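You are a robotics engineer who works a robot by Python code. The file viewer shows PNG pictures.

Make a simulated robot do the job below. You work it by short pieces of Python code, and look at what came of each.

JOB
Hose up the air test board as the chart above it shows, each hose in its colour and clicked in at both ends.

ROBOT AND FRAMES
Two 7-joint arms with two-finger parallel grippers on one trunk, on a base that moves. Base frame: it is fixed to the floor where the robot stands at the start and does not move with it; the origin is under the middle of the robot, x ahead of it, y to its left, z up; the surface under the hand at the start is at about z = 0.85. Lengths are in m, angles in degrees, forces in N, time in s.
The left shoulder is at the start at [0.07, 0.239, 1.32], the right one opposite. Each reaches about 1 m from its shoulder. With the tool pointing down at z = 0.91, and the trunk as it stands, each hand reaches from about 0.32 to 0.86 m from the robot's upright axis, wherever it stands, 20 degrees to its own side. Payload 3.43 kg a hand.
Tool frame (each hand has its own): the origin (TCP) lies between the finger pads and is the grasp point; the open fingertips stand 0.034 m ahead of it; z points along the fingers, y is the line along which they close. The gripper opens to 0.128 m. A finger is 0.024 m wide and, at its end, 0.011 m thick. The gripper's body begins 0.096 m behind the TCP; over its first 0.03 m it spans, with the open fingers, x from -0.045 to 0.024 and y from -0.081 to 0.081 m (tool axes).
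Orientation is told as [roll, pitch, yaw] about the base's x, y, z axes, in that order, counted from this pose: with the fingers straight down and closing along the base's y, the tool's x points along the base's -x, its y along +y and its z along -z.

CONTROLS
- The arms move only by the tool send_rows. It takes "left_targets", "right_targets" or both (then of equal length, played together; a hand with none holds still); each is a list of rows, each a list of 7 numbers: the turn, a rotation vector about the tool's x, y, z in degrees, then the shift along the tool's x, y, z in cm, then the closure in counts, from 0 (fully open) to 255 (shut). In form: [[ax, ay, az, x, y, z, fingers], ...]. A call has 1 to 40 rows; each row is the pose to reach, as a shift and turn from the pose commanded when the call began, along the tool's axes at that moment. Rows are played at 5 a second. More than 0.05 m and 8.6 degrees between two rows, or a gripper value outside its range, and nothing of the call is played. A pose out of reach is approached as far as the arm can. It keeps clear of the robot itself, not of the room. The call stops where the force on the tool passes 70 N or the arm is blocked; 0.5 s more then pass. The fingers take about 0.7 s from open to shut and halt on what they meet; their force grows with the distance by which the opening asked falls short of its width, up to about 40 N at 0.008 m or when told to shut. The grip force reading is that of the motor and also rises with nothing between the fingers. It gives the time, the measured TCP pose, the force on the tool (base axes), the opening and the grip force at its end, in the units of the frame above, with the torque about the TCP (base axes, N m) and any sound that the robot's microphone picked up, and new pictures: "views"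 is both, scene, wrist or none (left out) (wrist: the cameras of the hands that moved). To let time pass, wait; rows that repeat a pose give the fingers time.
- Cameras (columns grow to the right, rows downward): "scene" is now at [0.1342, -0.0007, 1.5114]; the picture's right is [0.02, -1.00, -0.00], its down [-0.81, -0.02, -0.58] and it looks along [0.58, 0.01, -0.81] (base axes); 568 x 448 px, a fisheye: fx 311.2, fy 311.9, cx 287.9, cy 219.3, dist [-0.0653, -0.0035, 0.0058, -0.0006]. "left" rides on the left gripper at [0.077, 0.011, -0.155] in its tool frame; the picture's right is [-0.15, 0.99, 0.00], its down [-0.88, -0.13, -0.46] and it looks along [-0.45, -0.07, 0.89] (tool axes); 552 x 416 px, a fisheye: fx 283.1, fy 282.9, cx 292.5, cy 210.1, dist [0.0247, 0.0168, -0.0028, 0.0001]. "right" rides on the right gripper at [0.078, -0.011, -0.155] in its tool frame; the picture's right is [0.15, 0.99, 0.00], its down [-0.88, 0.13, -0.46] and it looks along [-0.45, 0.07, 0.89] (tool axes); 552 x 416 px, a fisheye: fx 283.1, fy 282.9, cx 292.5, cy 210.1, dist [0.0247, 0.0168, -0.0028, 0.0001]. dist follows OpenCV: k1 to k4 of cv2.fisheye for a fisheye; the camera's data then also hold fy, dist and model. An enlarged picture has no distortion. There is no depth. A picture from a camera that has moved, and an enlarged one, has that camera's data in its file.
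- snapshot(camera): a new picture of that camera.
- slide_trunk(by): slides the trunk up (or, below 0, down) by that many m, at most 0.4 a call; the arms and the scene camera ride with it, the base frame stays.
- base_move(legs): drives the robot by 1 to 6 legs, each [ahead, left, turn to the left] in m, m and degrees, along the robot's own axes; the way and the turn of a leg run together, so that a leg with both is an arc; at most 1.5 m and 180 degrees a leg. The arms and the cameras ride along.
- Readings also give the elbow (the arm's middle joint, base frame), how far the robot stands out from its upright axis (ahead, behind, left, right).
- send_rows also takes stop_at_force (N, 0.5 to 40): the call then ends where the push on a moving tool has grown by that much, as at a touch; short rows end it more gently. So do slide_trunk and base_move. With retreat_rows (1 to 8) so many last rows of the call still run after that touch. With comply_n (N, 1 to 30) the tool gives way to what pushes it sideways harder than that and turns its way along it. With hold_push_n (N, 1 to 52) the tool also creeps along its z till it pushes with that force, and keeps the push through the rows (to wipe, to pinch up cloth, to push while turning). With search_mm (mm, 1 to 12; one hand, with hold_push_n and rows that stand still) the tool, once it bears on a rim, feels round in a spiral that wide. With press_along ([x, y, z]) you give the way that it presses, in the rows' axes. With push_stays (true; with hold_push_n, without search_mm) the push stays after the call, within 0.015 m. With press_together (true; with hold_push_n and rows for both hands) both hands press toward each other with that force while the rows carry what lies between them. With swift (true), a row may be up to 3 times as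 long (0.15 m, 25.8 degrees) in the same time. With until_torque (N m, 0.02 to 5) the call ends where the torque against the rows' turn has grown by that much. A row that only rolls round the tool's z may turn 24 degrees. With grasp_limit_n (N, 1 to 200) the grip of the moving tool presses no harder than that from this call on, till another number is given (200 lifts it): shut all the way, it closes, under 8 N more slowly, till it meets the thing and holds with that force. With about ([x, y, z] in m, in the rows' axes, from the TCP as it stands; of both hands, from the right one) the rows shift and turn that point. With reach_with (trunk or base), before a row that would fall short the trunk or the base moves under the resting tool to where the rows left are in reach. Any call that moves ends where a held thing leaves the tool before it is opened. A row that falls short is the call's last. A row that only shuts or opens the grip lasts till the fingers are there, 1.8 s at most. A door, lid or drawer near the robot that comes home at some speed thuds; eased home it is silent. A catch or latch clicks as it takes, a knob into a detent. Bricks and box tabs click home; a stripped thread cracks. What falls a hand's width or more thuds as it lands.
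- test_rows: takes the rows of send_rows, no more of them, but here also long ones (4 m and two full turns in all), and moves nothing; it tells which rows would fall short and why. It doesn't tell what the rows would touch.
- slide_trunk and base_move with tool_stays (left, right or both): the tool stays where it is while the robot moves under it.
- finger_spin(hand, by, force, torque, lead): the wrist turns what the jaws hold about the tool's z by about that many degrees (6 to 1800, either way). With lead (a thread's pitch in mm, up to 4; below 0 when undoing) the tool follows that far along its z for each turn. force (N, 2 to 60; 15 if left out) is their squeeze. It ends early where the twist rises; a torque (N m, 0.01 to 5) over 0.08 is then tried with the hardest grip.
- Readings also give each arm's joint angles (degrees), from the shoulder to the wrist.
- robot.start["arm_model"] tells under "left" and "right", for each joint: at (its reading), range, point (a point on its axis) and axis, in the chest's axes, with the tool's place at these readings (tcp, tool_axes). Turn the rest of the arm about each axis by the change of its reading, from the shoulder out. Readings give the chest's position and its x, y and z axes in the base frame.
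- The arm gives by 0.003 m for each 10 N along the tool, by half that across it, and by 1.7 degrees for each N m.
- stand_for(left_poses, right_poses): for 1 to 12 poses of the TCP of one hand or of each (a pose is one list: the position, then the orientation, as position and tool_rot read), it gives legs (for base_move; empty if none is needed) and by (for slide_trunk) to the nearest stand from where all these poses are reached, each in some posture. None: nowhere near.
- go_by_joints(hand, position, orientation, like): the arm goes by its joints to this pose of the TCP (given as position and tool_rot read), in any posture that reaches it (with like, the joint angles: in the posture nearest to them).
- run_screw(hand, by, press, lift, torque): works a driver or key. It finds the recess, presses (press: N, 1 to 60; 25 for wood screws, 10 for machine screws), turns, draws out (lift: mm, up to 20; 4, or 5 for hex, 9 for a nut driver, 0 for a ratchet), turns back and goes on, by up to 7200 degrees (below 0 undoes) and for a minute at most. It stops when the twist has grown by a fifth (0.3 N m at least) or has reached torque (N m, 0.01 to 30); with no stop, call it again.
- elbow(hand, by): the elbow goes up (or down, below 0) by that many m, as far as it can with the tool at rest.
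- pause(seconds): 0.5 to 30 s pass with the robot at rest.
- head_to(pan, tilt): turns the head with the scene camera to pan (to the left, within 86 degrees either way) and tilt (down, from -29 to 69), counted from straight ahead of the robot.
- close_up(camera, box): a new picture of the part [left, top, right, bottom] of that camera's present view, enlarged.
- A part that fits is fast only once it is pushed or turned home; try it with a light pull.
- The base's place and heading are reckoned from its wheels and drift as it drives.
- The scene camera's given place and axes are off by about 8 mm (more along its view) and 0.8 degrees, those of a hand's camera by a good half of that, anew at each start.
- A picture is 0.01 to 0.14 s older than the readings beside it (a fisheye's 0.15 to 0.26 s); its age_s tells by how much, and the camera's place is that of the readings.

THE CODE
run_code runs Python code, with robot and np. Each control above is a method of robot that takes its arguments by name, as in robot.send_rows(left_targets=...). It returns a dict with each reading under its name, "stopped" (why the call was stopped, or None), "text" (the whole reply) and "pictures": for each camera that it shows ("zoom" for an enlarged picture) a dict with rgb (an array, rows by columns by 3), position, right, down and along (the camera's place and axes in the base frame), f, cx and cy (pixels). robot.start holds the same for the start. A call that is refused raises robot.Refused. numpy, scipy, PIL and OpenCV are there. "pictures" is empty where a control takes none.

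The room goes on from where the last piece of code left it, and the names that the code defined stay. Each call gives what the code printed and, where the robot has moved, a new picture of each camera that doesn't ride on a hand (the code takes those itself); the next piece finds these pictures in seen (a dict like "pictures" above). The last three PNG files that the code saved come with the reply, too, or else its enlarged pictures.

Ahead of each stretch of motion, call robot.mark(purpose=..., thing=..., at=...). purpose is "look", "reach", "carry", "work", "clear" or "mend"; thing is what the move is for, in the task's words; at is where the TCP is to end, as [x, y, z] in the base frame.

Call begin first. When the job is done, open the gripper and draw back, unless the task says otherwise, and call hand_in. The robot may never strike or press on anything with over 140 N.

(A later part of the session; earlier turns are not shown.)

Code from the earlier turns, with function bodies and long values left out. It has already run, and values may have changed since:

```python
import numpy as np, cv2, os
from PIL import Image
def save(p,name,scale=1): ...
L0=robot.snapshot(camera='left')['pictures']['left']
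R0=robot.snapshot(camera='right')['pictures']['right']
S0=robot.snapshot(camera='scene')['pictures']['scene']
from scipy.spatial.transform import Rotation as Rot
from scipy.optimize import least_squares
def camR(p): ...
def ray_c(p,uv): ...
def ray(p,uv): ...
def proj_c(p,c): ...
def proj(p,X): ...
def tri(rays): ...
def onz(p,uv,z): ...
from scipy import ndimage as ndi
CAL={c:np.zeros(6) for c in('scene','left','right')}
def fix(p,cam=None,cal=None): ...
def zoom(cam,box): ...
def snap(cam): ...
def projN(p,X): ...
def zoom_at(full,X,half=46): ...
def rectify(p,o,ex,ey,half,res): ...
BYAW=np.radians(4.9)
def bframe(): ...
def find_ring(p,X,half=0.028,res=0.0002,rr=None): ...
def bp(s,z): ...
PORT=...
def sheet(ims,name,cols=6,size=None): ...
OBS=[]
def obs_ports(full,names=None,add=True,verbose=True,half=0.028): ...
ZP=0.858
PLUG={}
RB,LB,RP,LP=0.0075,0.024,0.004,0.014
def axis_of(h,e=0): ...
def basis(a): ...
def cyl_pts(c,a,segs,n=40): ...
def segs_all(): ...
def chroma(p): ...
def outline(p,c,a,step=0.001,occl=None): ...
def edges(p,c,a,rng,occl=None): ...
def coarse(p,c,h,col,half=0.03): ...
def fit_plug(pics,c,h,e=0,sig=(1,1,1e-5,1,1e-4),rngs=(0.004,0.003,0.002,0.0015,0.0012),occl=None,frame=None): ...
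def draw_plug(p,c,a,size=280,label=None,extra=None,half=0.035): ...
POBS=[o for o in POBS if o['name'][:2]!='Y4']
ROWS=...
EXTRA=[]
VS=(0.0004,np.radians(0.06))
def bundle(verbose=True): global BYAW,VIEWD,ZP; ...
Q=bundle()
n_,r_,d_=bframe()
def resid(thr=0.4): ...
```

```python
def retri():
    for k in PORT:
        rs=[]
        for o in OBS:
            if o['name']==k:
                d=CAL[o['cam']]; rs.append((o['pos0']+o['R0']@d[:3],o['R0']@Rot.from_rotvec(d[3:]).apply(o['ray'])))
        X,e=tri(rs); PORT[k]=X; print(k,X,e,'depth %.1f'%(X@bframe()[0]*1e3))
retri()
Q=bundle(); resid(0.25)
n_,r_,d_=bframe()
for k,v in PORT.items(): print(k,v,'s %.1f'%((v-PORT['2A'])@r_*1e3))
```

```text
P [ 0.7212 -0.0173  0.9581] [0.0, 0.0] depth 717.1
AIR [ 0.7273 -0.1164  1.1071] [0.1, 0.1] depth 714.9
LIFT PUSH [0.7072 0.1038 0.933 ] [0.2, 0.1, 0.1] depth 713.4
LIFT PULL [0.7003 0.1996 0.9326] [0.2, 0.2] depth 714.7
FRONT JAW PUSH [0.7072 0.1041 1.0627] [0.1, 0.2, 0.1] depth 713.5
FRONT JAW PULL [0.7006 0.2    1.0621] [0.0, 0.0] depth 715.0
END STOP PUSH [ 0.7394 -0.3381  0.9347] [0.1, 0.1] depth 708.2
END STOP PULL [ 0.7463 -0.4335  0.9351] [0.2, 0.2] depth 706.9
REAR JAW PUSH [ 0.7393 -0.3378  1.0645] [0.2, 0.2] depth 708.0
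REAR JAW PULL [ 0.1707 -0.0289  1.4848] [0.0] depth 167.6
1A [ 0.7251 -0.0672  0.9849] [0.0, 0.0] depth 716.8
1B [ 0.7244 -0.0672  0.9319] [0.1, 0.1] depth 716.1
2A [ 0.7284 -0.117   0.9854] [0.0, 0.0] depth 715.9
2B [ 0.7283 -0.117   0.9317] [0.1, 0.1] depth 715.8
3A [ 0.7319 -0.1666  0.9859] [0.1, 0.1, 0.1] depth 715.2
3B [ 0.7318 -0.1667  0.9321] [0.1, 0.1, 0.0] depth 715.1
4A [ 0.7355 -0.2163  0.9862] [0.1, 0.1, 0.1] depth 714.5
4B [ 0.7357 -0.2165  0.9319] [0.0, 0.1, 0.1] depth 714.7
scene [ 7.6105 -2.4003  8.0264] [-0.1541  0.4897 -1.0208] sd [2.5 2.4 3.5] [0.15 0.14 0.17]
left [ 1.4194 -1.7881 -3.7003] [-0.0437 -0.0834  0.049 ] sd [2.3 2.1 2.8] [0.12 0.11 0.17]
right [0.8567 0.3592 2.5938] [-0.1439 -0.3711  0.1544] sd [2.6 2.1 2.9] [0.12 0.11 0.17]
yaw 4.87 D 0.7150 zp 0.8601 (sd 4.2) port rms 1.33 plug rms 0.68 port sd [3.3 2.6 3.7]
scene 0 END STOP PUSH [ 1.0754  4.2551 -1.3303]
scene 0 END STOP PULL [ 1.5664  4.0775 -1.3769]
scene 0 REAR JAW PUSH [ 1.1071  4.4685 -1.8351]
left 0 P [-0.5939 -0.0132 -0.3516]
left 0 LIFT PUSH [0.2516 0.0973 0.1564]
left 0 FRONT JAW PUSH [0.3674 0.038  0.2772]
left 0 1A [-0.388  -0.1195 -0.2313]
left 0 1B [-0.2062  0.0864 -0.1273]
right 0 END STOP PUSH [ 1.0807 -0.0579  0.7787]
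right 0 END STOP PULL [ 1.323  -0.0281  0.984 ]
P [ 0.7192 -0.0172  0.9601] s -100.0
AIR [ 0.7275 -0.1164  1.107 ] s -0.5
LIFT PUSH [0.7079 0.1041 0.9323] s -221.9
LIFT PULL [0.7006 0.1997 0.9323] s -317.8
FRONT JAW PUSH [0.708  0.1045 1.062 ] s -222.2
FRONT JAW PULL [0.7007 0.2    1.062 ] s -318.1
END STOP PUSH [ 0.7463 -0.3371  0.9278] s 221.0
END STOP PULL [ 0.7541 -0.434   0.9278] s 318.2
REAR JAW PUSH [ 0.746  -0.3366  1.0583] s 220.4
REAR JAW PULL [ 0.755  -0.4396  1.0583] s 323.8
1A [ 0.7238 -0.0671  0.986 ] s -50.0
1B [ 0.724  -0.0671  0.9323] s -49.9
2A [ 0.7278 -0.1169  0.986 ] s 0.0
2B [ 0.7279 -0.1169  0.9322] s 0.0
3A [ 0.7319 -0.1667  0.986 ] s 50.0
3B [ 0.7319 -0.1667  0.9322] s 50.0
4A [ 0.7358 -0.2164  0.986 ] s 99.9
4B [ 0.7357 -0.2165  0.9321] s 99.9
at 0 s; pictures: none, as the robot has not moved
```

```python
GRP=lambda k:0 if len(k)<=2 else (1 if k=='AIR' else 2)
def bundle(verbose=True):
    global BYAW,ZP,VIEWD
    cams=['scene','left','right']; pn=list(PORT); qn=sorted({o['name'] for o in POBS})
    views=sorted({(o['cam'],o['view']) for o in OBS+POBS}); vi={v:i for i,v in enumerate(views)}
    q0=[]
    for k in qn:
        o=[o for o in POBS if o['name']==k][0]; dd=CAL[o['cam']]; d=o['R0']@Rot.from_rotvec(dd[3:]).apply(o['ray']); oo=o['pos0']+o['R0']@dd[:3]; q0.append(oo+d*(ZP-oo[2])/d[2])
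    g=np.array([GRP(k) for k in pn])
    x0=np.r_[np.concatenate([CAL[c] for c in cams]),BYAW,0,ZP,np.concatenate([PORT[k] for k in pn]),np.concatenate(q0),np.zeros(6*len(views))]
    A=OBS+POBS; ci=np.array([cams.index(o['cam']) for o in A]); vv=np.array([vi[(o['cam'],o['view'])] for o in A])
    pi=np.array([pn.index(o['name']) for o in OBS]+[len(pn)+qn.index(o['name']) for o in POBS])
    P0=np.array([o['pos0'] for o in A]);R0_=np.array([o['R0'] for o in A]);RY=np.array([o['ray'] for o in A])
    sg=np.array([o.get('sig',0.00015) for o in OBS]+[o.get('sig',0.0005) for o in POBS]); N=len(pn)+len(qn)
    def un(x): return x[:18].reshape(3,6),x[18],x[19],x[20],x[21:21+3*N].reshape(N,3),x[21+3*N:].reshape(-1,6)
    def err(x):
        C,yaw,D,zp,X,V=un(x); d=C[ci]+V[vv]
        o=P0+np.einsum('nij,nj->ni',R0_,d[:,:3]); w=np.einsum('nij,nj->ni',R0_,Rot.from_rotvec(d[:,3:]).apply(RY))
        return np.cross(X[pi]-o,w)
    def f(x,k=2):
        C,yaw,D,zp,X,V=un(x); n=np.array([np.cos(yaw),np.sin(yaw),0]); e=(err(x)/sg[:,None]).ravel()
        e=np.sign(e)*k*np.sqrt(np.log1p((e/k)**2))
        pr=np.array([[.005,.005,.008]+[np.radians(.55)]*3,[.003,.003,.0045]+[np.radians(.3)]*3,[.003,.003,.0045]+[np.radians(.3)]*3])
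        dep=X[:len(pn)]@n
        res=[e,(C/pr).ravel(),(V/np.array([VS[0]]*3+[VS[1]]*3)).ravel(),[D],(X[len(pn):,2]-zp)/0.0007,[(zp-0.8575)/0.006]]
        for j in (0,2): res.append((dep[g==j]-dep[g==j].mean())/0.0002)
        for row in ROWS:
            z=np.array([X[pn.index(k),2] for k in row]); res.append((z-z.mean())/0.0001)
        r=np.array([n[1],-n[0],0]); res.append([(X[pn.index(f'{i}A')]-X[pn.index(f'{i}B')])@r/0.0001 for i in range(1,5)])
        for gg in EXTRA: res.append(gg(dict(zip(cams,C)),dict(zip(pn,X)),zp))
        return np.concatenate(res)
    s=least_squares(f,x0,x_scale=1e-3,args=(50,),max_nfev=10); s=least_squares(f,s.x,x_scale=1e-3,max_nfev=25); C,BYAW,D,ZP,X,V=un(s.x); VIEWD=dict(zip(views,V))
    for c,v in zip(cams,C): CAL[c]=v.copy()
    for k,v in zip(pn,X): PORT[k]=v.copy()
    cov=np.linalg.pinv(s.jac.T@s.jac); sd=np.sqrt(np.diag(cov)); e=np.linalg.norm(err(s.x),axis=1)*1e3
    if verbose:
        for i,c in enumerate(cams): print(c,CAL[c][:3]*1e3,np.degrees(CAL[c][3:]),'sd',np.round(sd[6*i:6*i+3]*1e3,1),np.round(np.degrees(sd[6*i+3:6*i+6]),2))
        print('yaw %.2f zp %.4f (sd %.1f) port rms %.2f plug rms %.2f'%(np.degrees(BYAW),ZP,sd[20]*1e3,np.sqrt(np.mean(e[:len(OBS)]**2)),np.sqrt(np.mean(e[len(OBS):]**2))),'port sd',np.round(sd[21:24]*1e3,1))
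    return dict(zip(qn,X[len(pn):]))
Q=bundle(); resid(0.25)
n_,r_,d_=bframe()
for k,v in PORT.items(): print(k,v,'s %.1f'%((v-PORT['2A'])@r_*1e3),'d %.1f'%((v-PORT['2A'])@n_*1e3))
for k,v in Q.items(): PLUG[k]['c']=v
for p in (S0,L0,R0): fix(p)
# top view of the table
def topview(p,name=None,res=0.0013,c=(0.56,-0.17),hw=(0.33,0.72),z=None):
    xs=np.arange(c[0]+hw[0],c[0]-hw[0],-res); ys=np.arange(c[1]+hw[1],c[1]-hw[1],-res)
    X=np.stack(np.broadcast_arrays(xs[:,None],ys[None,:],np.array(z or ZP-0.004)),-1); uv=projN(p,X).astype(np.float32)
    im=cv2.remap(p['rgb'],uv[...,0],uv[...,1],cv2.INTER_CUBIC).copy()
    for x in np.arange(0.2,1.0,0.1):
        v=int((xs[0]-x)/res); cv2.line(im,(0,v),(14,v),(255,0,255),1); cv2.putText(im,'%.1f'%x,(16,v+4),0,0.4,(255,0,255),1)
    for y in np.arange(-0.9,0.7,0.1):
        u=int((ys[0]-y)/res); cv2.line(im,(u,0),(u,14),(255,0,255),1); cv2.putText(im,'%.1f'%y,(u-12,26),0,0.4,(255,0,255),1)
    if name: Image.fromarray(im).save(name)
    return im
a=topview(S0);b=topview(R0);Image.fromarray(np.vstack([a,b])).save('a.png')
```

```text
scene [ 6.9483 -3.1978  6.5215] [-0.1703  0.3645 -0.9835] sd [2.5 2.3 3.5] [0.12 0.14 0.17]
left [ 2.8885 -0.7186 -4.4519] [-0.02    0.0089  0.0635] sd [2.3 2.1 2.8] [0.11 0.11 0.17]
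right [-0.5439 -1.2067  2.862 ] [-0.3499 -0.176   0.1757] sd [2.6 2.1 2.9] [0.1  0.11 0.17]
yaw 4.25 zp 0.8588 (sd 4.2) port rms 0.07 plug rms 0.65 port sd [3.3 2.6 3.7]
P [ 0.7227 -0.015   0.9578] s -100.4 d 0.1
AIR [ 0.7293 -0.1148  1.1068] s -0.4 d -0.7
LIFT PUSH [0.7085 0.1065 0.933 ] s -222.6 d -5.1
LIFT PULL [0.7014 0.2025 0.933 ] s -318.9 d -5.1
FRONT JAW PUSH [0.7085 0.1066 1.0631] s -222.7 d -5.1
FRONT JAW PULL [0.7014 0.2025 1.063 ] s -318.9 d -5.1
END STOP PUSH [ 0.7415 -0.337   0.9334] s 222.2 d -5.1
END STOP PULL [ 0.7486 -0.4329  0.9334] s 318.3 d -5.1
REAR JAW PUSH [ 0.7414 -0.3372  1.0633] s 222.3 d -5.2
REAR JAW PULL [ 0.7487 -0.4331  1.0634] s 318.6 d -5.1
1A [ 0.7264 -0.0651  0.985 ] s -50.2 d 0.0
1B [ 0.7264 -0.0651  0.9309] s -50.2 d 0.0
2A [ 0.7301 -0.1151  0.985 ] s 0.0 d 0.0
2B [ 0.7301 -0.1151  0.9309] s -0.0 d 0.0
3A [ 0.7339 -0.165   0.985 ] s 50.0 d 0.1
3B [ 0.7339 -0.165   0.931 ] s 50.0 d 0.1
4A [ 0.7376 -0.2149  0.985 ] s 100.1 d 0.1
4B [ 0.7376 -0.2149  0.9309] s 100.1 d 0.1
at 0 s; pictures: a.png
```

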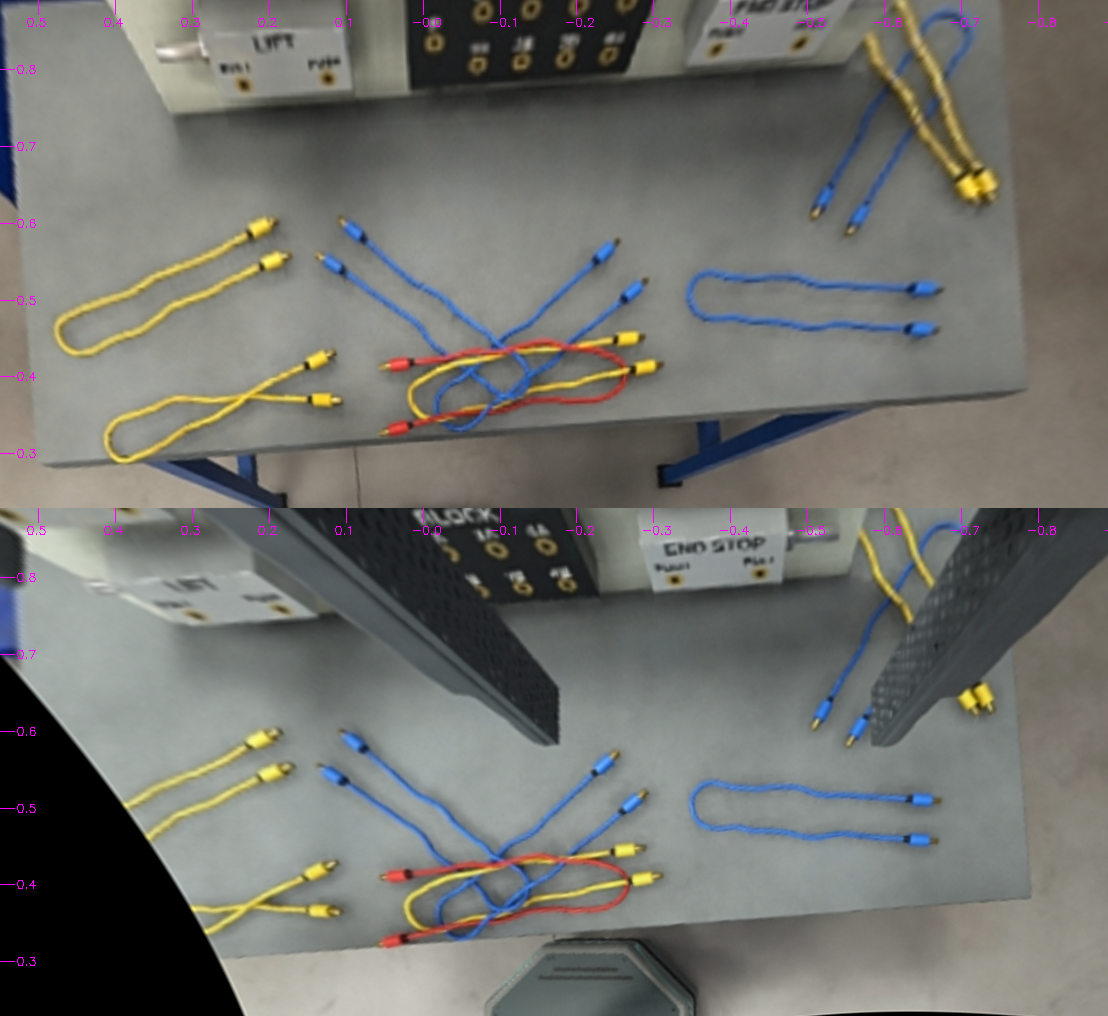

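```python
def Rof(rpy): return Rot.from_euler('xyz',rpy,degrees=True).as_matrix()@np.diag([-1.,1,-1])
def rpy_of(R): return Rot.from_matrix(R@np.diag([-1.,1,-1])).as_euler('xyz',degrees=True)
ST=dict(robot.start)
def pose(h): return np.array(ST[h+'_position'],float),Rof(ST[h+'_tool_rot'])
ims=[]
for h,full in(('left',L0),('right',R0)):
    p,R=pose(h)
    for s in(-1,1):
        o=p+R@np.array([0,s*0.064,0.010]); z=zoom_at(full,o,50)
        im,N=rectify(z,o,R[:,0],R[:,2],0.04,0.00015); im=cv2.convertScaleAbs(im,alpha=1.6)
        for t in range(-4,5):
            u=int(N+t*0.01/0.00015); cv2.line(im,(u,0),(u,12),(255,0,0),1); cv2.line(im,(0,u),(12,u),(255,0,0),1)
        q=[(-.012,-.03),(-.012,.024),(.012,.024),(.012,-.03)]
        cv2.polylines(im,[np.int32(np.array(q)/0.00015+N)],False,(0,255,0),1); ims.append(im)
sheet(ims,'a.png',2)
```

```text
at 0 s; pictures: a.png
```

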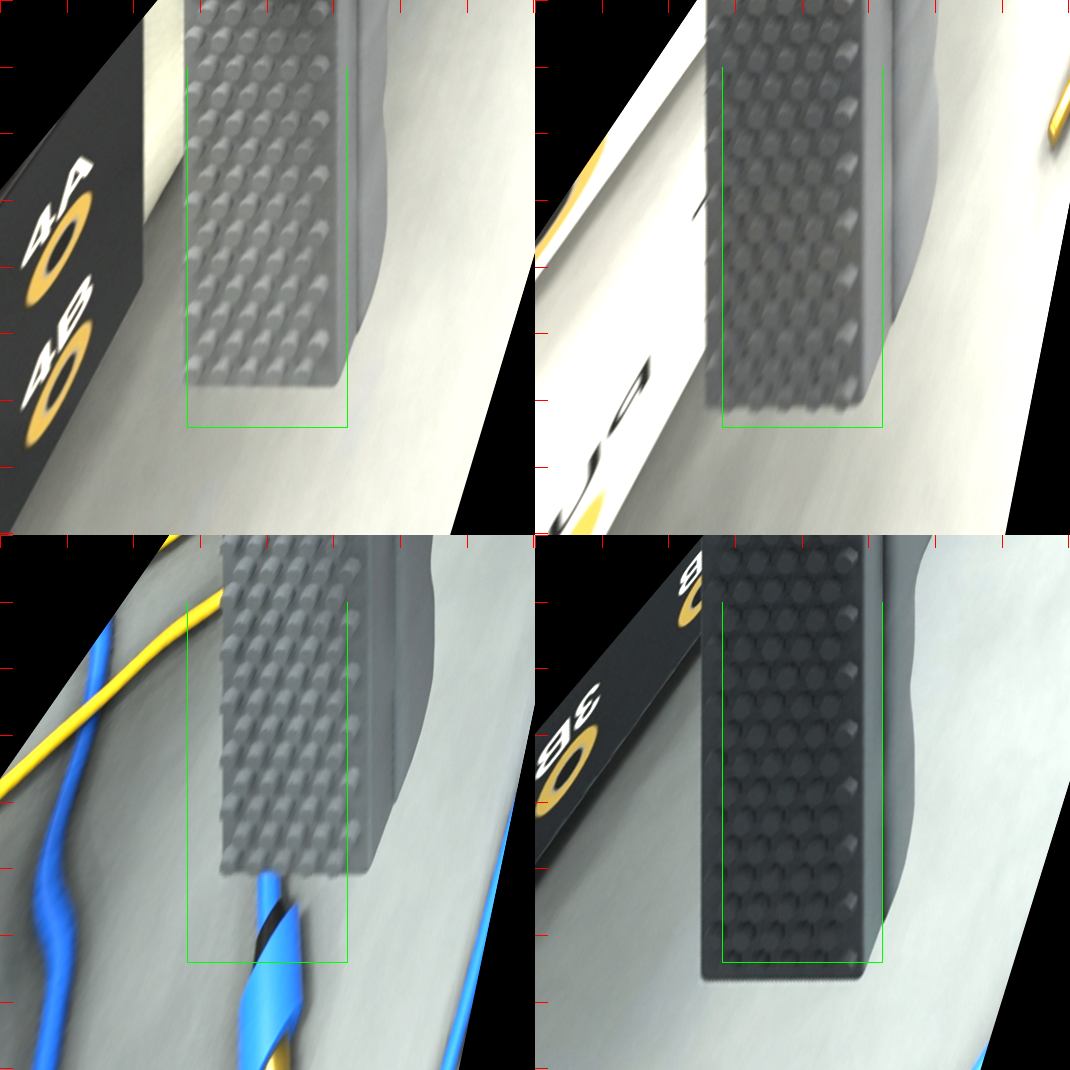

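```python
FING=[];MOUNT={}
cor={('left',-1):(185,335,386),('left',1):(172,328,407),('right',-1):(222,370,338),('right',1):(167,328,444)}
for (h,s),(a,b,c) in cor.items():
    full=L0 if h=='left' else R0; p,R=pose(h); MOUNT[h]=(R.T@(full['pos0']-p),R.T@full['R0'])
    for sx,u in((-1,a),(1,b)):
        X=p+R@np.array([(u-267)*0.00015,s*0.064,0.010+(c-267)*0.00015]); d=camR(full).T@(X-full['position'])
        FING.append((h,s,sx,d/np.linalg.norm(d),0.064))
def fing_res(C,X,zp):
    global FNU
    A=[];b=[]
    for h,s,sx,d,hw in FING:
        t,M=MOUNT[h]; o=t+M@C[h][:3]; w=M@Rot.from_rotvec(C[h][3:]).apply(d); Pm=(np.eye(3)-np.outer(w,w))/0.0003
        A.append(Pm@np.diag([sx,s,1.])); b.append(Pm@(np.array([sx*.012,s*(hw+0.001),0.034])-o))
    A=np.vstack(A+[np.diag([1/.0005,1/.001,1/.0007])]); b=np.r_[np.concatenate(b),0,0,0]
    FNU=np.linalg.lstsq(A,-b,rcond=None)[0]; return A@FNU+b
EXTRA[:]=[fing_res]
Q=bundle(); resid(0.25); print(FNU*1e3, np.round(fing_res(CAL,0,0),1)); print(MOUNT)
for k,v in Q.items(): PLUG[k]['c']=v
for p in (S0,L0,R0): fix(p)
print(PORT['2A'],PLUG['Y1a'])
AM=robot.start['arm_model']
def fk(h,q,chest=None,full=False):
    m=AM[h]; R=np.eye(3); t=np.zeros(3); pts=[];ax=[]
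    for i in range(7):
        a=np.array(m['axis'][i]); a/=np.linalg.norm(a); pt=np.array(m['point'][i])
        pts.append(R@pt+t); ax.append(R@a)
        Ri=Rot.from_rotvec(a*np.radians(q[i]-m['at'][i])).as_matrix(); t=t+R@(pt-Ri@pt); R=R@Ri
    cp=np.array(ST['chest position'] if chest is None else chest); cR=np.array(ST['chest axes']).T
    p=cp+cR@(R@np.array(m['tcp'])+t); Rt=cR@R@np.array(m['tool_axes']).T
    if full: return p,Rt,cp+np.array(pts)@cR.T,np.array(ax)@cR.T
    return p,Rt
for h in('left','right'):
    p,R,P,A=fk(h,ST[h+'_joint angles'],full=True); print(p,rpy_of(R),P[3],pose(h)[0])
```

```text
scene [ 7.1414 -1.3631  6.798 ] [-0.1893  0.2851 -1.1132] sd [1.  1.4 2.3] [0.12 0.1  0.09]
left [ 3.0069 -4.1183 -4.7957] [-0.0083  0.0656 -0.0582] sd [0.4 0.5 2.1] [0.11 0.08 0.08]
right [ 1.9257 -2.1877  3.1525] [-0.3179 -0.1122  0.0294] sd [0.4 0.5 2. ] [0.1  0.08 0.08]
yaw 4.41 zp 0.8605 (sd 1.9) port rms 0.07 plug rms 0.65 port sd [1.1 0.7 1.9]
[-0.2177  0.1518 -0.1066] [-0.4  0.2 -0.1  1.   0.2  0.4 -0.1 -0.2  0.  -0.2 -0.1 -0.   0.1 -0.3 -0.  -0.6 -0.  -0.2  0.3  0.1  0.1 -0.   0.2 -0.1 -0.4  0.2 -0.2]
{'left': (array([ 0.0764,  0.0105, -0.1555]), array([[-0.147 , -0.8808, -0.4502],
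       [ 0.9891, -0.1313, -0.0662],
       [-0.0008, -0.455 ,  0.8905]])), 'right': (array([ 0.0787, -0.0133, -0.1566]), array([[ 0.1476, -0.8803, -0.4509],
       [ 0.989 ,  0.1319,  0.0662],
       [ 0.0012, -0.4557,  0.8901]]))}
[ 0.726  -0.1133  0.986 ] {'c': array([0.5852, 0.2084, 0.8604]), 'h': np.float64(-1.127019306575397), 'col': 'y'}
[ 0.5177 -0.0184  1.2742] [-0.0311 -0.1989  0.0306] [0.4666 0.3135 1.4685] [ 0.5219 -0.0208  1.2707]
[ 0.4451 -0.399   1.2861] [ 0.0289 -0.121  -0.0359] [ 0.157  -0.5651  1.5861] [ 0.4498 -0.4003  1.2838]
at 0 s; pictures: none, as the robot has not moved
```

```python
from scipy.interpolate import PchipInterpolator
from scipy.spatial.transform import Slerp
UP=np.array([0,0,1.])
def toolR(h,th):
    # plug heading h (rad), tilt th (deg) from upright, hand camera on top
    a=axis_of(h); t=np.radians(th); z=a*np.sin(t)-UP*np.cos(t); x=a*np.cos(t)+UP*np.sin(t); return np.array([x,np.cross(z,x),z]).T
def plug_in_tool(th,clear=0.001,margin=0.002):
    t=np.radians(th); a=np.array([np.cos(t),0,np.sin(t)]); u=np.array([np.sin(t),0,-np.cos(t)])
    low=np.array([-.012,0,.034]); fore=np.array([.012,0,.034])
    return a*(fore@a+margin-LB/2)+u*(low@u-clear+RB),a
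def grasp_pose(c,h,th=45,clear=0.001,margin=0.002):
    R=toolR(h,th); ct,_=plug_in_tool(th,clear,margin); return np.asarray(c)-R@ct,R
def cnt(w): return float(np.clip(255*(1-w/0.128),0,255))
GRIP={'left':0.,'right':0.}; CMD={h:pose(h) for h in GRIP}; LOG=[]
def upd(r):
    ST.update({k:v for k,v in r.items() if k not in('pictures',)}); return r
def to_rows(h,poses,base=None):
    p0,R0=base or CMD[h]
    return [[*np.degrees(Rot.from_matrix(R0.T@R).as_rotvec()),*(R0.T@(p-p0)*100),float(g)] for p,R,g in poses]
def hth(R):
    # heading, tilt and roll that give R
    y=R[:,1]; h=np.arctan2(y[0],-y[1]); a=axis_of(h); th=np.degrees(np.arctan2(R[:,2]@a,-R[2,2])); return h,th
def curve(way,vmax=0.042,wmax=7.5,ramp=3,blend=0.5,n=None):
    # way: list of (p,R,g); corners rounded, eased at both ends
    P=np.array([w[0] for w in way]); Rs=Rot.from_matrix([w[1] for w in way]); G=np.array([w[2] for w in way],float)
    d=np.maximum(np.maximum(np.linalg.norm(np.diff(P,axis=0),axis=1)/vmax,np.degrees((Rs[:-1].inv()*Rs[1:]).magnitude())/wmax),1e-3)
    k=np.r_[0,np.cumsum(d)]; s=np.linspace(0,k[-1],600)
    X=np.stack([np.interp(s,k,P[:,i]) for i in range(3)],1); Qn=Slerp(k,Rs)(s).as_quat(); g=np.interp(s,k,G)
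    for i in range(1,len(Qn)):
        if Qn[i]@Qn[i-1]<0: Qn[i]*=-1
    if len(way)>2:
        sg=min(blend*min(d[0],d[-1]),1.2)/(s[1]-s[0]); m=int(min(4*sg+2,598))
        def sm(A):
            B=np.vstack([2*A[0]-A[m:0:-1],A,2*A[-1]-A[-2:-m-2:-1]]); return ndi.gaussian_filter1d(B,sg,axis=0)[m:-m]
        X=sm(X); Qn=sm(Qn)
    Rr=Rot.from_quat(Qn)
    ds=np.maximum(np.linalg.norm(np.diff(X,axis=0),axis=1)/vmax,np.degrees((Rr[:-1].inv()*Rr[1:]).magnitude())/wmax)+1e-9; S=np.r_[0,np.cumsum(ds)]
    N=n or int(np.ceil(S[-1]+ramp)); v=np.minimum(1,np.minimum((np.arange(N)+.8)/(ramp+.3),(N-np.arange(N)-.4)/(ramp+.3))); u=np.cumsum(v)/v.sum()*S[-1]
    si=np.clip(np.interp(u,S,s),s[0],s[-1]); Ri=Slerp(s,Rr)(si).as_matrix()
    out=[(np.array([np.interp(t,s,X[:,i]) for i in range(3)]),Ri[j],np.interp(t,s,g)) for j,t in enumerate(si)]
    out[-1]=(P[-1],way[-1][1],G[-1]); return out
def here(h): return (*CMD[h],GRIP[h])
def show(r,hs):
    for h in hs:
        p,R=pose(h); pc,Rc=CMD[h]
        print(h,'t %.1f'%r['time_s'],'stop',r['stopped'],'p',p,'read-cmd',np.round((p-pc)*1e3,1),np.round(np.degrees(Rot.from_matrix(R@Rc.T).as_rotvec()),2),'F',r[h+'_contact_force'],'w',r[h+'_width'],'gf',r[h+'_grip_force'],'q',r[h+'_joint angles'],'elb',r[h+'_elbow'])
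    known=set(robot.start)
    for k,v in r.items():
        if k not in known: print('  ',k,':',v)
def play(left=None,right=None,**kw):
    d={h:list(x) for h,x in(('left',left),('right',right)) if x}; N=max(len(x) for x in d.values())
    for h in d: d[h]+=[d[h][-1]]*(N-len(d[h]))
    r=upd(robot.send_rows(**{h+'_targets':to_rows(h,x) for h,x in d.items()},**kw)); LOG.append(r['text'])
    special=r['stopped'] or any(k in kw for k in('hold_push_n','comply_n'))
    for h,x in d.items():
        CMD[h]=pose(h) if special else (x[-1][0],x[-1][1]); GRIP[h]=x[-1][2]
    show(r,d); return r
def test(h,poses):
    r=robot.test_rows(**{h+'_targets':to_rows(h,poses)}); return r['text']
def ins_pose(port,ct,at,gap,th=None):
    # tool pose that puts the pin's tip gap before the port, plug along the port's axis
    n=bframe()[0]; th=np.degrees(np.arctan2(at[2],at[0])); R=toolR(BYAW,th)
    v=np.cross(R@at,n); R=Rot.from_rotvec(v).as_matrix()@R
    return port-n*(gap+LP+LB/2)-R@ct,R
ct,at=plug_in_tool(45); print(ct,at)
pg,Rg=grasp_pose(PLUG['Y1a']['c'],PLUG['Y1a']['h']); print(pg,rpy_of(Rg),hth(Rg))
pi_,Ri_=ins_pose(PORT['LIFT PULL'],ct,at,-LP); print(pi_,rpy_of(Ri_))
pg2,Rg2=grasp_pose(PLUG['Y1b']['c'],PLUG['Y1b']['h']); pi2,Ri2=ins_pose(PORT['1B'],ct,at,-LP)
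w=[(pg+UP*.07,Rg,190),(pg,Rg,190),(pg+UP*.07,Rg,190),(pi_-n_*.05,Ri_,190),(pi_,Ri_,190),(pi_-n_*.05+UP*.05,Ri_,190),(pg2+UP*.07,Rg2,190),(pg2,Rg2,190),(pg2+UP*.07,Rg2,190),(pi2-n_*.05,Ri2,190),(pi2,Ri2,190)]
print(test('left',w))
```

```text
[-0.0025  0.      0.0343] [0.7071 0.     0.7071]
[0.5755 0.2287 0.8864] [ -0.      45.     115.4266] (np.float64(-1.127019306575397), np.float64(45.0))
[0.6622 0.2    0.9602] [   0.       45.     -175.5942]
left hand would fall short: row 4, 5, 6, 7, 10, 11 (row 4: joint 3, 7 at its end (1 is at the shoulder); short by 0.014 m and 75.0 degrees; another posture of the arm reaches the last pose; with reach_with the robot looks for a place from which the rows are in reach)
at 0 s; pictures: scene
```

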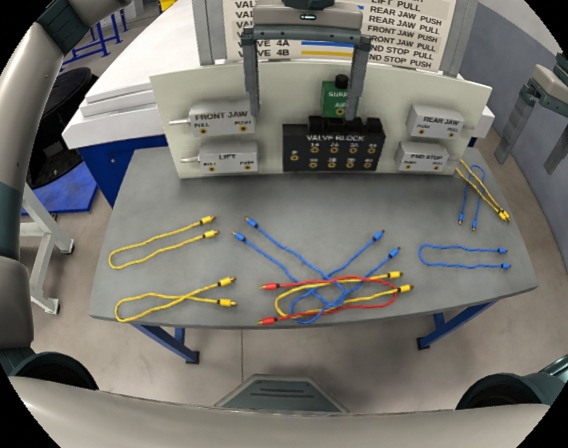

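```python
def _rv(a,t):
    K=np.array([[0,-a[2],a[1]],[a[2],0,-a[0]],[-a[1],a[0],0]]); return np.eye(3)+np.sin(t)*K+(1-np.cos(t))*K@K
AMx={h:(np.array(AM[h]['axis'])/np.linalg.norm(AM[h]['axis'],axis=1)[:,None],np.array(AM[h]['point']),np.array(AM[h]['at']),np.array(AM[h]['range'])) for h in AM}
def fk(h,q,chest=None,full=False):
    m=AM[h]; A,Pn,at,_=AMx[h]; R=np.eye(3); t=np.zeros(3); pts=[];ax=[]
    for i in range(7):
        pts.append(R@Pn[i]+t); ax.append(R@A[i]); Ri=_rv(A[i],np.radians(q[i]-at[i])); t=t+R@(Pn[i]-Ri@Pn[i]); R=R@Ri
    cp=np.array(ST['chest position'] if chest is None else chest); cR=np.array(ST['chest axes']).T
    p=cp+cR@(R@np.array(m['tcp'])+t); Rt=cR@R@np.array(m['tool_axes']).T
    if full: return p,Rt,cp+np.array(pts)@cR.T,np.array(ax)@cR.T
    return p,Rt
def ik(h,p,R,q0,chest=None,it=40,centre=0.0):
    q=np.array(q0,float); rg=AMx[h][3]; mid=rg.mean(1); hw=(rg[:,1]-rg[:,0])/2
    for i in range(it):
        pp,RR,P,A=fk(h,q,chest,True); e=np.r_[p-pp,0.3*Rot.from_matrix(R@RR.T).as_rotvec()]
        J=np.vstack([np.cross(A,pp-P).T,0.3*A.T]); Ji=J.T@np.linalg.inv(J@J.T+1e-4*np.eye(6)); dq=Ji@e
        if centre and i<it-6: u=(q-mid)/hw; dq+=(np.eye(7)-Ji@J)@(-centre*u**3)
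        dq*=min(1,0.3/max(np.abs(dq).max(),1e-9)); q=np.clip(q+np.degrees(dq),rg[:,0],rg[:,1])
        if not centre and np.linalg.norm(e)<1e-4: break
    pp,RR,P,A=fk(h,q,chest,True); return q,np.linalg.norm(p-pp),np.degrees(Rot.from_matrix(R@RR.T).magnitude()),P
def sim(h,ways,q0=None,start=None,chest=None,centre=0.05,names=None):
    q=np.array(ST[h+'_joint angles'] if q0 is None else q0); cur=start or here(h)
    for i,w in enumerate(ways):
        for p,R,g in curve([cur,w],ramp=0.01): q,ep,er,P=ik(h,p,R,q,chest,it=12,centre=centre)
        print(names[i] if names else i,np.round(q),'err %.3f %.1f'%(ep,er),'elbow',np.round(P[3],2)); cur=w
    return q
sim('left',w)
def sols(h,p,R,chest=None,N=40):
    rg=AMx[h][3]; out=[]; rs=np.random.RandomState(0)
    for i in range(N):
        q,ep,er,P=ik(h,p,R,rs.uniform(rg[:,0],rg[:,1]),chest,it=50,centre=0.15)
        if ep<0.002 and er<1 and not any(np.abs(q-o[0]).max()<25 for o in out): out.append((q,P[3]))
    return out
for q,e in sols('left',pi_,Ri_): print(np.round(q),np.round(e,2))
```

```text
0 [ 60.  63. -83. 110. -90.  34. -27.] err 0.000 0.0 elbow [0.27 0.61 1.21]
1 [ 53.  59. -82. 104. -90.  30. -34.] err 0.000 0.0 elbow [0.27 0.59 1.17]
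2 [ 57.  62. -78. 110. -91.  36. -27.] err 0.000 0.0 elbow [0.26 0.6  1.2 ]
3 [  43.   40.  -65.  124. -164.   89.   72.] err 0.011 2.7 elbow [0.32 0.49 1.08]
4 [  49.   39.  -68.  115. -163.   83.   72.] err 0.000 0.0 elbow [0.34 0.49 1.1 ]
5 [  53.   42.  -69.  127. -160.   93.   76.] err 0.000 0.0 elbow [0.35 0.5  1.12]
6 [ 55.  64. -78. 116. -94.  36. -26.] err 0.000 0.0 elbow [0.25 0.61 1.2 ]
7 [ 48.  61. -78. 110. -95.  32. -33.] err 0.000 0.0 elbow [0.25 0.6  1.17]
8 [ 52.  64. -74. 116. -94.  38. -27.] err 0.000 0.0 elbow [0.25 0.61 1.19]
9 [  62.    6.  -87.   99. -163.   96.   92.] err 0.000 0.0 elbow [0.45 0.25 1.12]
10 [  68.    6.  -92.   91. -157.   88.   93.] err 0.000 0.0 elbow [0.47 0.25 1.16]
[  47.   39.  -65.  115. -164.   84.   70.] [0.34 0.48 1.09]
[  54.   41.  -74.  115.   18.  -82. -103.] [0.35 0.49 1.12]
at 0 s; pictures: none, as the robot has not moved
```

```python
sim('left',w,centre=0)
r=robot.test_rows(left_targets=to_rows('left',w[:4])); print({k:v for k,v in r.items() if k!='pictures'})
def swivel_table(h,p,R,chest=None,branch=1):
    # postures on one wrist branch, sorted by elbow height
    rg=AMx[h][3]; rs=np.random.RandomState(1); out=[]
    for i in range(120):
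        q0=rs.uniform(rg[:,0],rg[:,1]); q0[5]=abs(q0[5])*branch
        q,ep,er,P=ik(h,p,R,q0,chest,it=40)
        if ep<0.001 and er<0.5 and q[5]*branch>0: out.append((P[3],q))
    out.sort(key=lambda o:o[0][2]); last=-9; res=[]
    for e,q in out:
        if e[2]-last>0.035: res.append((e,q)); last=e[2]
    return res
for nm,(p,R) in (('hover',(pg+UP*.07,Rg)),('LIFT PULL',(pi_,Ri_)),('1B',(pi2,Ri2))):
    print(nm)
    for e,q in swivel_table('left',p,R): print('  ',np.round(e,2),np.round(q))
```

```text
0 [ 69.  63. -94. 110. -88.  29. -27.] err 0.000 0.0 elbow [0.28 0.61 1.24]
1 [ 62.  59. -96. 104. -86.  24. -34.] err 0.000 0.0 elbow [0.29 0.59 1.2 ]
2 [ 69.  63. -94. 110. -88.  29. -27.] err 0.000 0.0 elbow [0.28 0.61 1.24]
3 [  52.   42.  -76.  124. -164.   87.   80.] err 0.002 0.4 elbow [0.34 0.5  1.12]
4 [  54.   41.  -75.  115. -162.   81.   77.] err 0.000 0.0 elbow [0.36 0.49 1.13]
5 [  56.   43.  -73.  127. -159.   92.   79.] err 0.000 0.0 elbow [0.35 0.51 1.14]
6 [  72.   64. -100.  116.  -91.   27.  -26.] err 0.000 0.0 elbow [0.27 0.61 1.25]
7 [  66.   61. -102.  110.  -90.   21.  -32.] err 0.000 0.0 elbow [0.28 0.6  1.22]
8 [  72.   64. -100.  116.  -91.   27.  -26.] err 0.000 0.0 elbow [0.27 0.61 1.25]
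9 [  60.    6.  -86.   99. -164.   97.   90.] err 0.001 0.2 elbow [0.44 0.25 1.11]
10 [  62.    6.  -84.   91. -162.   90.   86.] err 0.000 0.0 elbow [0.45 0.25 1.12]
{'stopped': None, 'text': 'left hand would fall short: row 4 (row 4: joint 3, 7 at its end (1 is at the shoulder); short by 0.014 m and 75.0 degrees; another posture of the arm reaches the last pose; with reach_with the robot looks for a place from which the rows are in reach)', 'left hand would fall short': 'row 4 (row 4: joint 3, 7 at its end (1 is at the shoulder); short by 0.014 m and 75.0 degrees; another posture of the arm reaches the last pose; with reach_with the robot looks for a place from which the rows are in reach)'}
hover
   [0.24 0.29 0.93] [  20.    5.   18.  110. -132.  114.  -56.]
   [0.21 0.44 0.97] [  17.   28.   -4.  110. -114.   89.  -40.]
   [0.21 0.52 1.03] [  21.   43.  -20.  110. -106.   72.  -34.]
   [0.22 0.56 1.08] [  27.   51.  -34.  110. -101.   60.  -31.]
   [0.23 0.58 1.12] [ 34.  56. -45. 110. -98.  53. -29.]
   [0.26 0.6  1.2 ] [ 57.  62. -79. 110. -91.  36. -27.]
   [0.29 0.6  1.25] [  74.   62. -101.  110.  -86.   26.  -28.]
   [0.32 0.59 1.31] [  91.   59. -125.  110.  -75.   15.  -33.]
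   [0.34 0.57 1.35] [ 102.   53. -141.  110.  -45.    6.  -59.]
   [0.49 0.19 1.4 ] [ 105.   -9.  147.  110.  108.   78. -169.]
LIFT PULL
   [0.23 0.09 0.95] [ 18. -21.  10. 115. 164.  84. -14.]
   [0.35 0.49 1.11] [  52.   40.  -72.  115. -162.   82.   75.]
   [0.37 0.5  1.16] [  62.   42.  -85.  115. -160.   79.   84.]
   [0.4  0.5  1.22] [  75.   41. -102.  115. -157.   75.   95.]
   [0.45 0.45 1.34] [  96.   32. -132.  115. -155.   65.  119.]
   [0.46 0.41 1.38] [ 102.   26. -143.  115. -156.   61.  129.]
1B
   [0.27 0.09 0.97] [ 26. -19. -30.  91. 152.  85.  31.]
   [0.45 0.25 1.11] [  61.    6.  -82.   91. -164.   91.   84.]
   [0.47 0.25 1.15] [  67.    6.  -91.   91. -158.   88.   92.]
   [0.48 0.25 1.19] [  74.    6.  -99.   91. -152.   85.   99.]
   [0.5  0.21 1.31] [  90.   -1. -123.   91. -138.   72.  118.]
   [0.49 0.17 1.35] [  97.   -6. -133.   91. -133.   64.  126.]
   [0.47 0.1  1.4 ] [ 106.  -16. -147.   91. -126.   52.  138.]
at 0 s; pictures: scene
```

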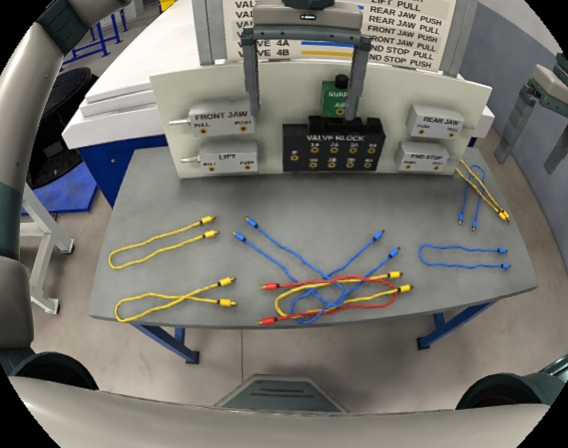

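```python
TH=38
def toolR(h,th=TH):
    # plug heading h (rad), tilt th (deg) from upright, hand camera behind and under the fingers
    a=axis_of(h); t=np.radians(th); z=a*np.sin(t)-UP*np.cos(t); x=-(a*np.cos(t)+UP*np.sin(t)); return np.array([x,np.cross(z,x),z]).T
def plug_in_tool(th=TH,clear=0.0008,margin=0.0025):
    t=np.radians(th); a=np.array([-np.cos(t),0,np.sin(t)]); u=np.array([-np.sin(t),0,-np.cos(t)])
    low=np.array([.012,0,.034]); fore=np.array([-.012,0,.034])
    return a*(fore@a+margin-LB/2)+u*(low@u-clear+RB),a
def grasp_pose(c,h,th=TH,clear=0.0008,margin=0.0025):
    R=toolR(h,th); ct,_=plug_in_tool(th,clear,margin); return np.asarray(c)-R@ct,R
def ins_pose(port,ct,at,gap):
    n=bframe()[0]; th=np.degrees(np.arctan2(at[2],-at[0])); R=toolR(BYAW,th)
    R=Rot.from_rotvec(np.cross(R@at,n)).as_matrix()@R
    return port-n*(gap+LP+LB/2)-R@ct,R
def to_rows(h,poses,base=None):
    p0,R0=base or CMD[h]; rows=[]; last=np.zeros(3)
    for p,R,g in poses:
        v=Rot.from_matrix(R0.T@R).as_rotvec(); m=np.linalg.norm(v)
        if m>1e-6:
            v2=v-2*np.pi*v/m
            if np.linalg.norm(v2-last)<np.linalg.norm(v-last): v=v2
        last=v; rows.append([float(x) for x in(*np.degrees(v),*(R0.T@(p-p0)*100),g)])
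    return rows
ct,at=plug_in_tool(); print(ct,at)
def G(k,up=0): p,R=grasp_pose(PLUG[k]['c'],PLUG[k]['h']); return (p+UP*up,R,190)
def I(k,gap=-LP): return (*ins_pose(PORT[k],ct,at,gap),190)
for h,ks in(('left',['Y1a','Y2b','Y3a','B1a','B2a']),('right',['B1a','Ra','Y3b','B3a','B2b'])):
    for k in ks:
        print(h,k,[(np.round(q).astype(int).tolist(),np.round(e,2).tolist()) for q,e in sols(h,*G(k)[:2],N=14)])
for h,ks in(('left',['LIFT PULL','1B','4B']),('right',['1A','4B','END STOP PULL','AIR'])):
    for k in ks:
        print(h,k,[(np.round(q).astype(int).tolist(),np.round(e,2).tolist()) for q,e in sols(h,*I(k)[:2],N=14)])
```

```text
[0.0005 0.     0.0345] [-0.788   0.      0.6157]
left Y1a [([19, 37, -22, 105, 65, -76, -37], [0.21, 0.49, 1.0]), ([47, 56, -70, 105, 79, -44, -25], [0.27, 0.58, 1.15])]
left Y2b [([92, 48, -145, 129, -139, 13, -169], [0.37, 0.54, 1.3]), ([6, 42, -28, 129, 69, -80, -45], [0.13, 0.52, 1.0]), ([42, 60, -79, 129, 71, -47, -32], [0.24, 0.6, 1.15])]
left Y3a [([70, 2, -107, 100, -133, 42, -149], [0.47, 0.23, 1.16]), ([9, -22, -33, 100, 14, -93, -45], [0.16, 0.06, 0.94]), ([24, -6, -54, 100, 31, -82, -19], [0.26, 0.17, 0.94]), ([86, -6, -126, 100, -143, 27, -120], [0.49, 0.17, 1.27])]
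left B1a [([21, -7, -38, 99, -34, -115, 73], [0.24, 0.16, 0.93]), ([83, 5, -122, 99, -121, 94, -25], [0.49, 0.25, 1.25]), ([13, -21, -23, 99, 128, 101, -122], [0.19, 0.08, 0.94])]
left B2a [([67, 2, -102, 95, -148, 58, -118], [0.46, 0.22, 1.14]), ([20, -13, -45, 96, 6, -81, 0], [0.24, 0.12, 0.94]), ([42, 1, -72, 95, 22, -73, 32], [0.36, 0.21, 1.01])]
right B1a [([62, 22, -94, 107, -146, 55, -134], [0.43, -0.37, 1.12]), ([20, 2, -36, 107, 21, -83, -7], [0.24, -0.24, 0.93]), ([43, 20, -69, 107, 32, -67, 25], [0.36, -0.36, 1.03])]
right Ra [([88, 25, -134, 119, -132, 16, -160], [0.47, -0.4, 1.29]), ([23, 24, -46, 119, 60, -84, -36], [0.25, -0.39, 0.96]), ([46, 35, -78, 119, 66, -58, -22], [0.34, -0.46, 1.07])]
right Y3b [([89, 20, -138, 126, 67, -90, -165], [0.48, -0.36, 1.29]), ([-3, -19, -7, 126, -61, -107, 57], [0.08, -0.1, 0.91]), ([80, 27, -125, 126, -118, 103, 9], [0.45, -0.41, 1.23]), ([-3, -18, -7, 126, 120, 107, -123], [0.08, -0.1, 0.91])]
right B3a [([84, -10, 123, 96, -84, -19, 6], [0.49, -0.19, 1.26]), ([49, 65, -73, 96, 40, -95, 129], [0.23, -0.61, 1.19]), ([96, 1, 142, 96, 129, 0, 139], [0.5, -0.27, 1.34]), ([38, -9, 57, 96, -58, -75, 31], [0.35, -0.2, 0.99]), ([56, 66, -83, 96, -137, 92, -48], [0.24, -0.62, 1.21]), ([96, 1, 142, 96, 13, 0, -104], [0.5, -0.26, 1.34]), ([29, 59, -42, 96, 29, -103, 117], [0.21, -0.59, 1.12]), ([33, -6, 49, 96, 127, 81, -145], [0.32, -0.22, 0.97])]
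right B2b [([1, -10, -9, 125, -42, -100, 40], [0.11, -0.16, 0.9]), ([75, 33, -118, 125, -141, 103, -28], [0.43, -0.45, 1.21]), ([2, -5, -13, 125, 141, 103, -135], [0.11, -0.19, 0.9])]
left LIFT PULL [([67, 41, -87, 113, -149, 78, -98], [0.39, 0.5, 1.19]), ([26, 15, -23, 113, 6, -97, 30], [0.28, 0.34, 0.96]), ([49, 37, -62, 113, 25, -87, 66], [0.35, 0.48, 1.1])]
left 1B [([83, 4, -109, 88, -136, 76, -77], [0.5, 0.24, 1.26]), ([62, 5, -79, 89, 24, -91, 81], [0.45, 0.25, 1.12]), ([38, -8, -44, 89, -7, -96, 47], [0.35, 0.16, 1.0])]
left 4B [([82, -18, -110, 60, -128, 71, -83], [0.46, 0.08, 1.25]), ([65, -16, -80, 60, 23, -84, 80], [0.44, 0.09, 1.15])]
right 1A [([81, 26, -98, 106, -139, 75, -95], [0.46, -0.4, 1.26]), ([65, 26, -76, 106, 33, -86, 70], [0.44, -0.4, 1.16]), ([35, 2, -29, 106, 3, -101, 26], [0.34, -0.24, 0.99])]
right 4B [([65, 43, -83, 106, -145, 67, -113], [0.37, -0.51, 1.18]), ([29, 19, -22, 106, 16, -90, 22], [0.3, -0.37, 0.98]), ([51, 40, -62, 106, 32, -75, 55], [0.35, -0.49, 1.11]), ([26, -7, 5, 106, -3, -93, -10], [0.28, -0.19, 0.95])]
right END STOP PULL [([57, 61, -70, 96, -129, 50, -142], [0.27, -0.6, 1.2]), ([71, -20, 90, 96, 147, 81, 94], [0.46, -0.12, 1.18]), ([26, 25, 5, 96, 28, -86, -5], [0.27, -0.42, 0.99]), ([50, -14, 60, 96, -16, -92, -62], [0.4, -0.16, 1.06]), ([49, 59, -58, 96, 50, -54, 34], [0.27, -0.59, 1.17])]
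right AIR [([94, 33, -95, 111, -125, 77, -101], [0.44, -0.45, 1.34]), ([79, 33, -76, 112, 49, -89, 70], [0.44, -0.44, 1.26])]
at 0 s; pictures: none, as the robot has not moved
```

```python
ph,Rh,_=G('Y1a',0.09)
qh,ep,er,P=ik('left',ph,Rh,[52,58,-74,110,82,-44,-25]); print(np.round(qh),ep,er,P[3])
q0=np.array(ST['left_joint angles'])
def trace(h,q0,q1,n=11):
    p0=fk(h,q0)[0];p1=fk(h,q1)[0]
    for s in np.linspace(0,1,n):
        p,R,P,A=fk(h,q0+(q1-q0)*s,full=True); u=(p1-p0)/np.linalg.norm(p1-p0); t=np.clip((p-p0)@u,0,np.linalg.norm(p1-p0))
        print(round(s,1),'tcp',np.round(p,2),'z',np.round(R[:,2],2),'wrist',np.round(P[5],2),'elbow',np.round(P[3],2),'off %.2f'%np.linalg.norm(p-p0-u*t))
trace('left',q0,qh)
```

```text
[ 57.  60. -72. 113.  83. -49. -19.] 1.03208277539868e-07 2.763352969944143e-05 [0.2764 0.5967 1.1986]
0.0 tcp [ 0.52 -0.02  1.27] z [ 0. -0. -1.] wrist [ 0.52 -0.02  1.51] elbow [0.47 0.31 1.47] off 0.00
0.1 tcp [ 0.47 -0.05  1.27] z [-0.3  -0.31 -0.9 ] wrist [0.54 0.02 1.48] elbow [0.47 0.35 1.43] off 0.06
0.2 tcp [ 0.44 -0.08  1.3 ] z [-0.49 -0.6  -0.63] wrist [0.56 0.06 1.45] elbow [0.47 0.38 1.39] off 0.10
0.3 tcp [ 0.46 -0.09  1.34] z [-0.5  -0.82 -0.29] wrist [0.57 0.1  1.41] elbow [0.46 0.41 1.35] off 0.12
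0.4 tcp [ 0.51 -0.09  1.38] z [-0.32 -0.95  0.02] wrist [0.58 0.14 1.37] elbow [0.45 0.44 1.32] off 0.12
0.5 tcp [ 0.58 -0.05  1.38] z [-0.02 -0.98  0.19] wrist [0.58 0.18 1.33] elbow [0.43 0.47 1.29] off 0.13
0.6 tcp [ 0.65 -0.    1.34] z [ 0.31 -0.93  0.19] wrist [0.58 0.22 1.29] elbow [0.4  0.5  1.26] off 0.15
0.7 tcp [0.7  0.06 1.26] z [ 0.56 -0.83  0.01] wrist [0.57 0.25 1.26] elbow [0.38 0.53 1.23] off 0.18
0.8 tcp [0.71 0.12 1.16] z [ 0.64 -0.72 -0.28] wrist [0.56 0.29 1.22] elbow [0.35 0.55 1.22] off 0.16
0.9 tcp [0.66 0.18 1.05] z [ 0.53 -0.62 -0.58] wrist [0.54 0.32 1.19] elbow [0.31 0.58 1.2 ] off 0.10
1.0 tcp [0.58 0.23 0.98] z [ 0.26 -0.56 -0.79] wrist [0.51 0.36 1.16] elbow [0.28 0.6  1.2 ] off 0.00
at 0 s; pictures: none, as the robot has not moved
```

```python
for off in ([-.10,.03,.15],[-.14,.0,.17],[-.12,.0,.2]):
    pv=G('Y1a')[0]+off
    qv,ep,er,P=ik('left',pv,Rh,[52,58,-76,115,80,-44,-25]); print(off,np.round(qv),ep,er,P[3]); trace('left',q0,qv,7)
```

```text
[-0.1, 0.03, 0.15] [ 58.  75. -71. 131.  84. -49. -13.] 6.864428588524352e-09 1.6141023422077227e-06 [0.196  0.6454 1.2537]
0.0 tcp [ 0.52 -0.02  1.27] z [ 0. -0. -1.] wrist [ 0.52 -0.02  1.51] elbow [0.47 0.31 1.47] off 0.00
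0.2 tcp [ 0.44 -0.06  1.28] z [-0.45 -0.5  -0.74] wrist [0.54 0.06 1.46] elbow [0.47 0.39 1.4 ] off 0.09
0.3 tcp [ 0.44 -0.06  1.35] z [-0.47 -0.86 -0.19] wrist [0.55 0.14 1.4 ] elbow [0.44 0.46 1.34] off 0.12
0.5 tcp [ 0.53 -0.02  1.39] z [-0.06 -0.98  0.19] wrist [0.54 0.22 1.34] elbow [0.4  0.52 1.29] off 0.11
0.7 tcp [0.62 0.07 1.31] z [ 0.44 -0.89  0.09] wrist [0.51 0.28 1.29] elbow [0.34 0.57 1.26] off 0.13
0.8 tcp [0.61 0.17 1.16] z [ 0.6  -0.71 -0.36] wrist [0.47 0.34 1.25] elbow [0.27 0.61 1.24] off 0.12
1.0 tcp [0.48 0.26 1.04] z [ 0.26 -0.56 -0.79] wrist [0.41 0.39 1.22] elbow [0.2  0.65 1.25] off 0.00
[-0.14, 0.0, 0.17] [ 58.  75. -70. 140.  78. -51.  -1.] 9.822985402144579e-10 2.8382728937030076e-07 [0.1959 0.6458 1.2562]
0.0 tcp [ 0.52 -0.02  1.27] z [ 0. -0. -1.] wrist [ 0.52 -0.02  1.51] elbow [0.47 0.31 1.47] off 0.00
0.2 tcp [ 0.43 -0.06  1.28] z [-0.44 -0.49 -0.75] wrist [0.54 0.06 1.46] elbow [0.46 0.39 1.4 ] off 0.09
0.3 tcp [ 0.42 -0.06  1.35] z [-0.49 -0.84 -0.22] wrist [0.54 0.14 1.4 ] elbow [0.44 0.46 1.34] off 0.13
0.5 tcp [ 0.49 -0.03  1.39] z [-0.12 -0.98  0.17] wrist [0.52 0.21 1.35] elbow [0.4  0.52 1.29] off 0.12
0.7 tcp [0.57 0.05 1.32] z [ 0.37 -0.92  0.1 ] wrist [0.48 0.27 1.3 ] elbow [0.34 0.57 1.26] off 0.10
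0.8 tcp [0.56 0.14 1.18] z [ 0.56 -0.76 -0.34] wrist [0.43 0.32 1.26] elbow [0.27 0.61 1.25] off 0.09
1.0 tcp [0.44 0.23 1.06] z [ 0.26 -0.56 -0.79] wrist [0.37 0.36 1.24] elbow [0.2  0.65 1.26] off 0.00
[-0.12, 0.0, 0.2] [ 63.  73. -68. 138.  83. -55.  -2.] 1.9196175021546153e-09 4.944671319699998e-07 [0.2101 0.6421 1.2627]
0.0 tcp [ 0.52 -0.02  1.27] z [ 0. -0. -1.] wrist [ 0.52 -0.02  1.51] elbow [0.47 0.31 1.47] off 0.00
0.2 tcp [ 0.43 -0.06  1.29] z [-0.44 -0.5  -0.74] wrist [0.53 0.06 1.47] elbow [0.46 0.39 1.41] off 0.10
0.3 tcp [ 0.42 -0.07  1.37] z [-0.48 -0.86 -0.19] wrist [0.54 0.13 1.42] elbow [0.44 0.45 1.35] off 0.15
0.5 tcp [ 0.5  -0.03  1.42] z [-0.09 -0.98  0.19] wrist [0.52 0.2  1.37] elbow [0.4  0.51 1.31] off 0.14
0.7 tcp [0.58 0.05 1.35] z [ 0.4  -0.91  0.11] wrist [0.49 0.27 1.33] elbow [0.35 0.57 1.27] off 0.13
0.8 tcp [0.58 0.14 1.22] z [ 0.58 -0.74 -0.34] wrist [0.45 0.32 1.3 ] elbow [0.28 0.61 1.26] off 0.11
1.0 tcp [0.46 0.23 1.09] z [ 0.26 -0.56 -0.79] wrist [0.39 0.36 1.27] elbow [0.21 0.64 1.26] off 0.00
at 0 s; pictures: none, as the robot has not moved
```

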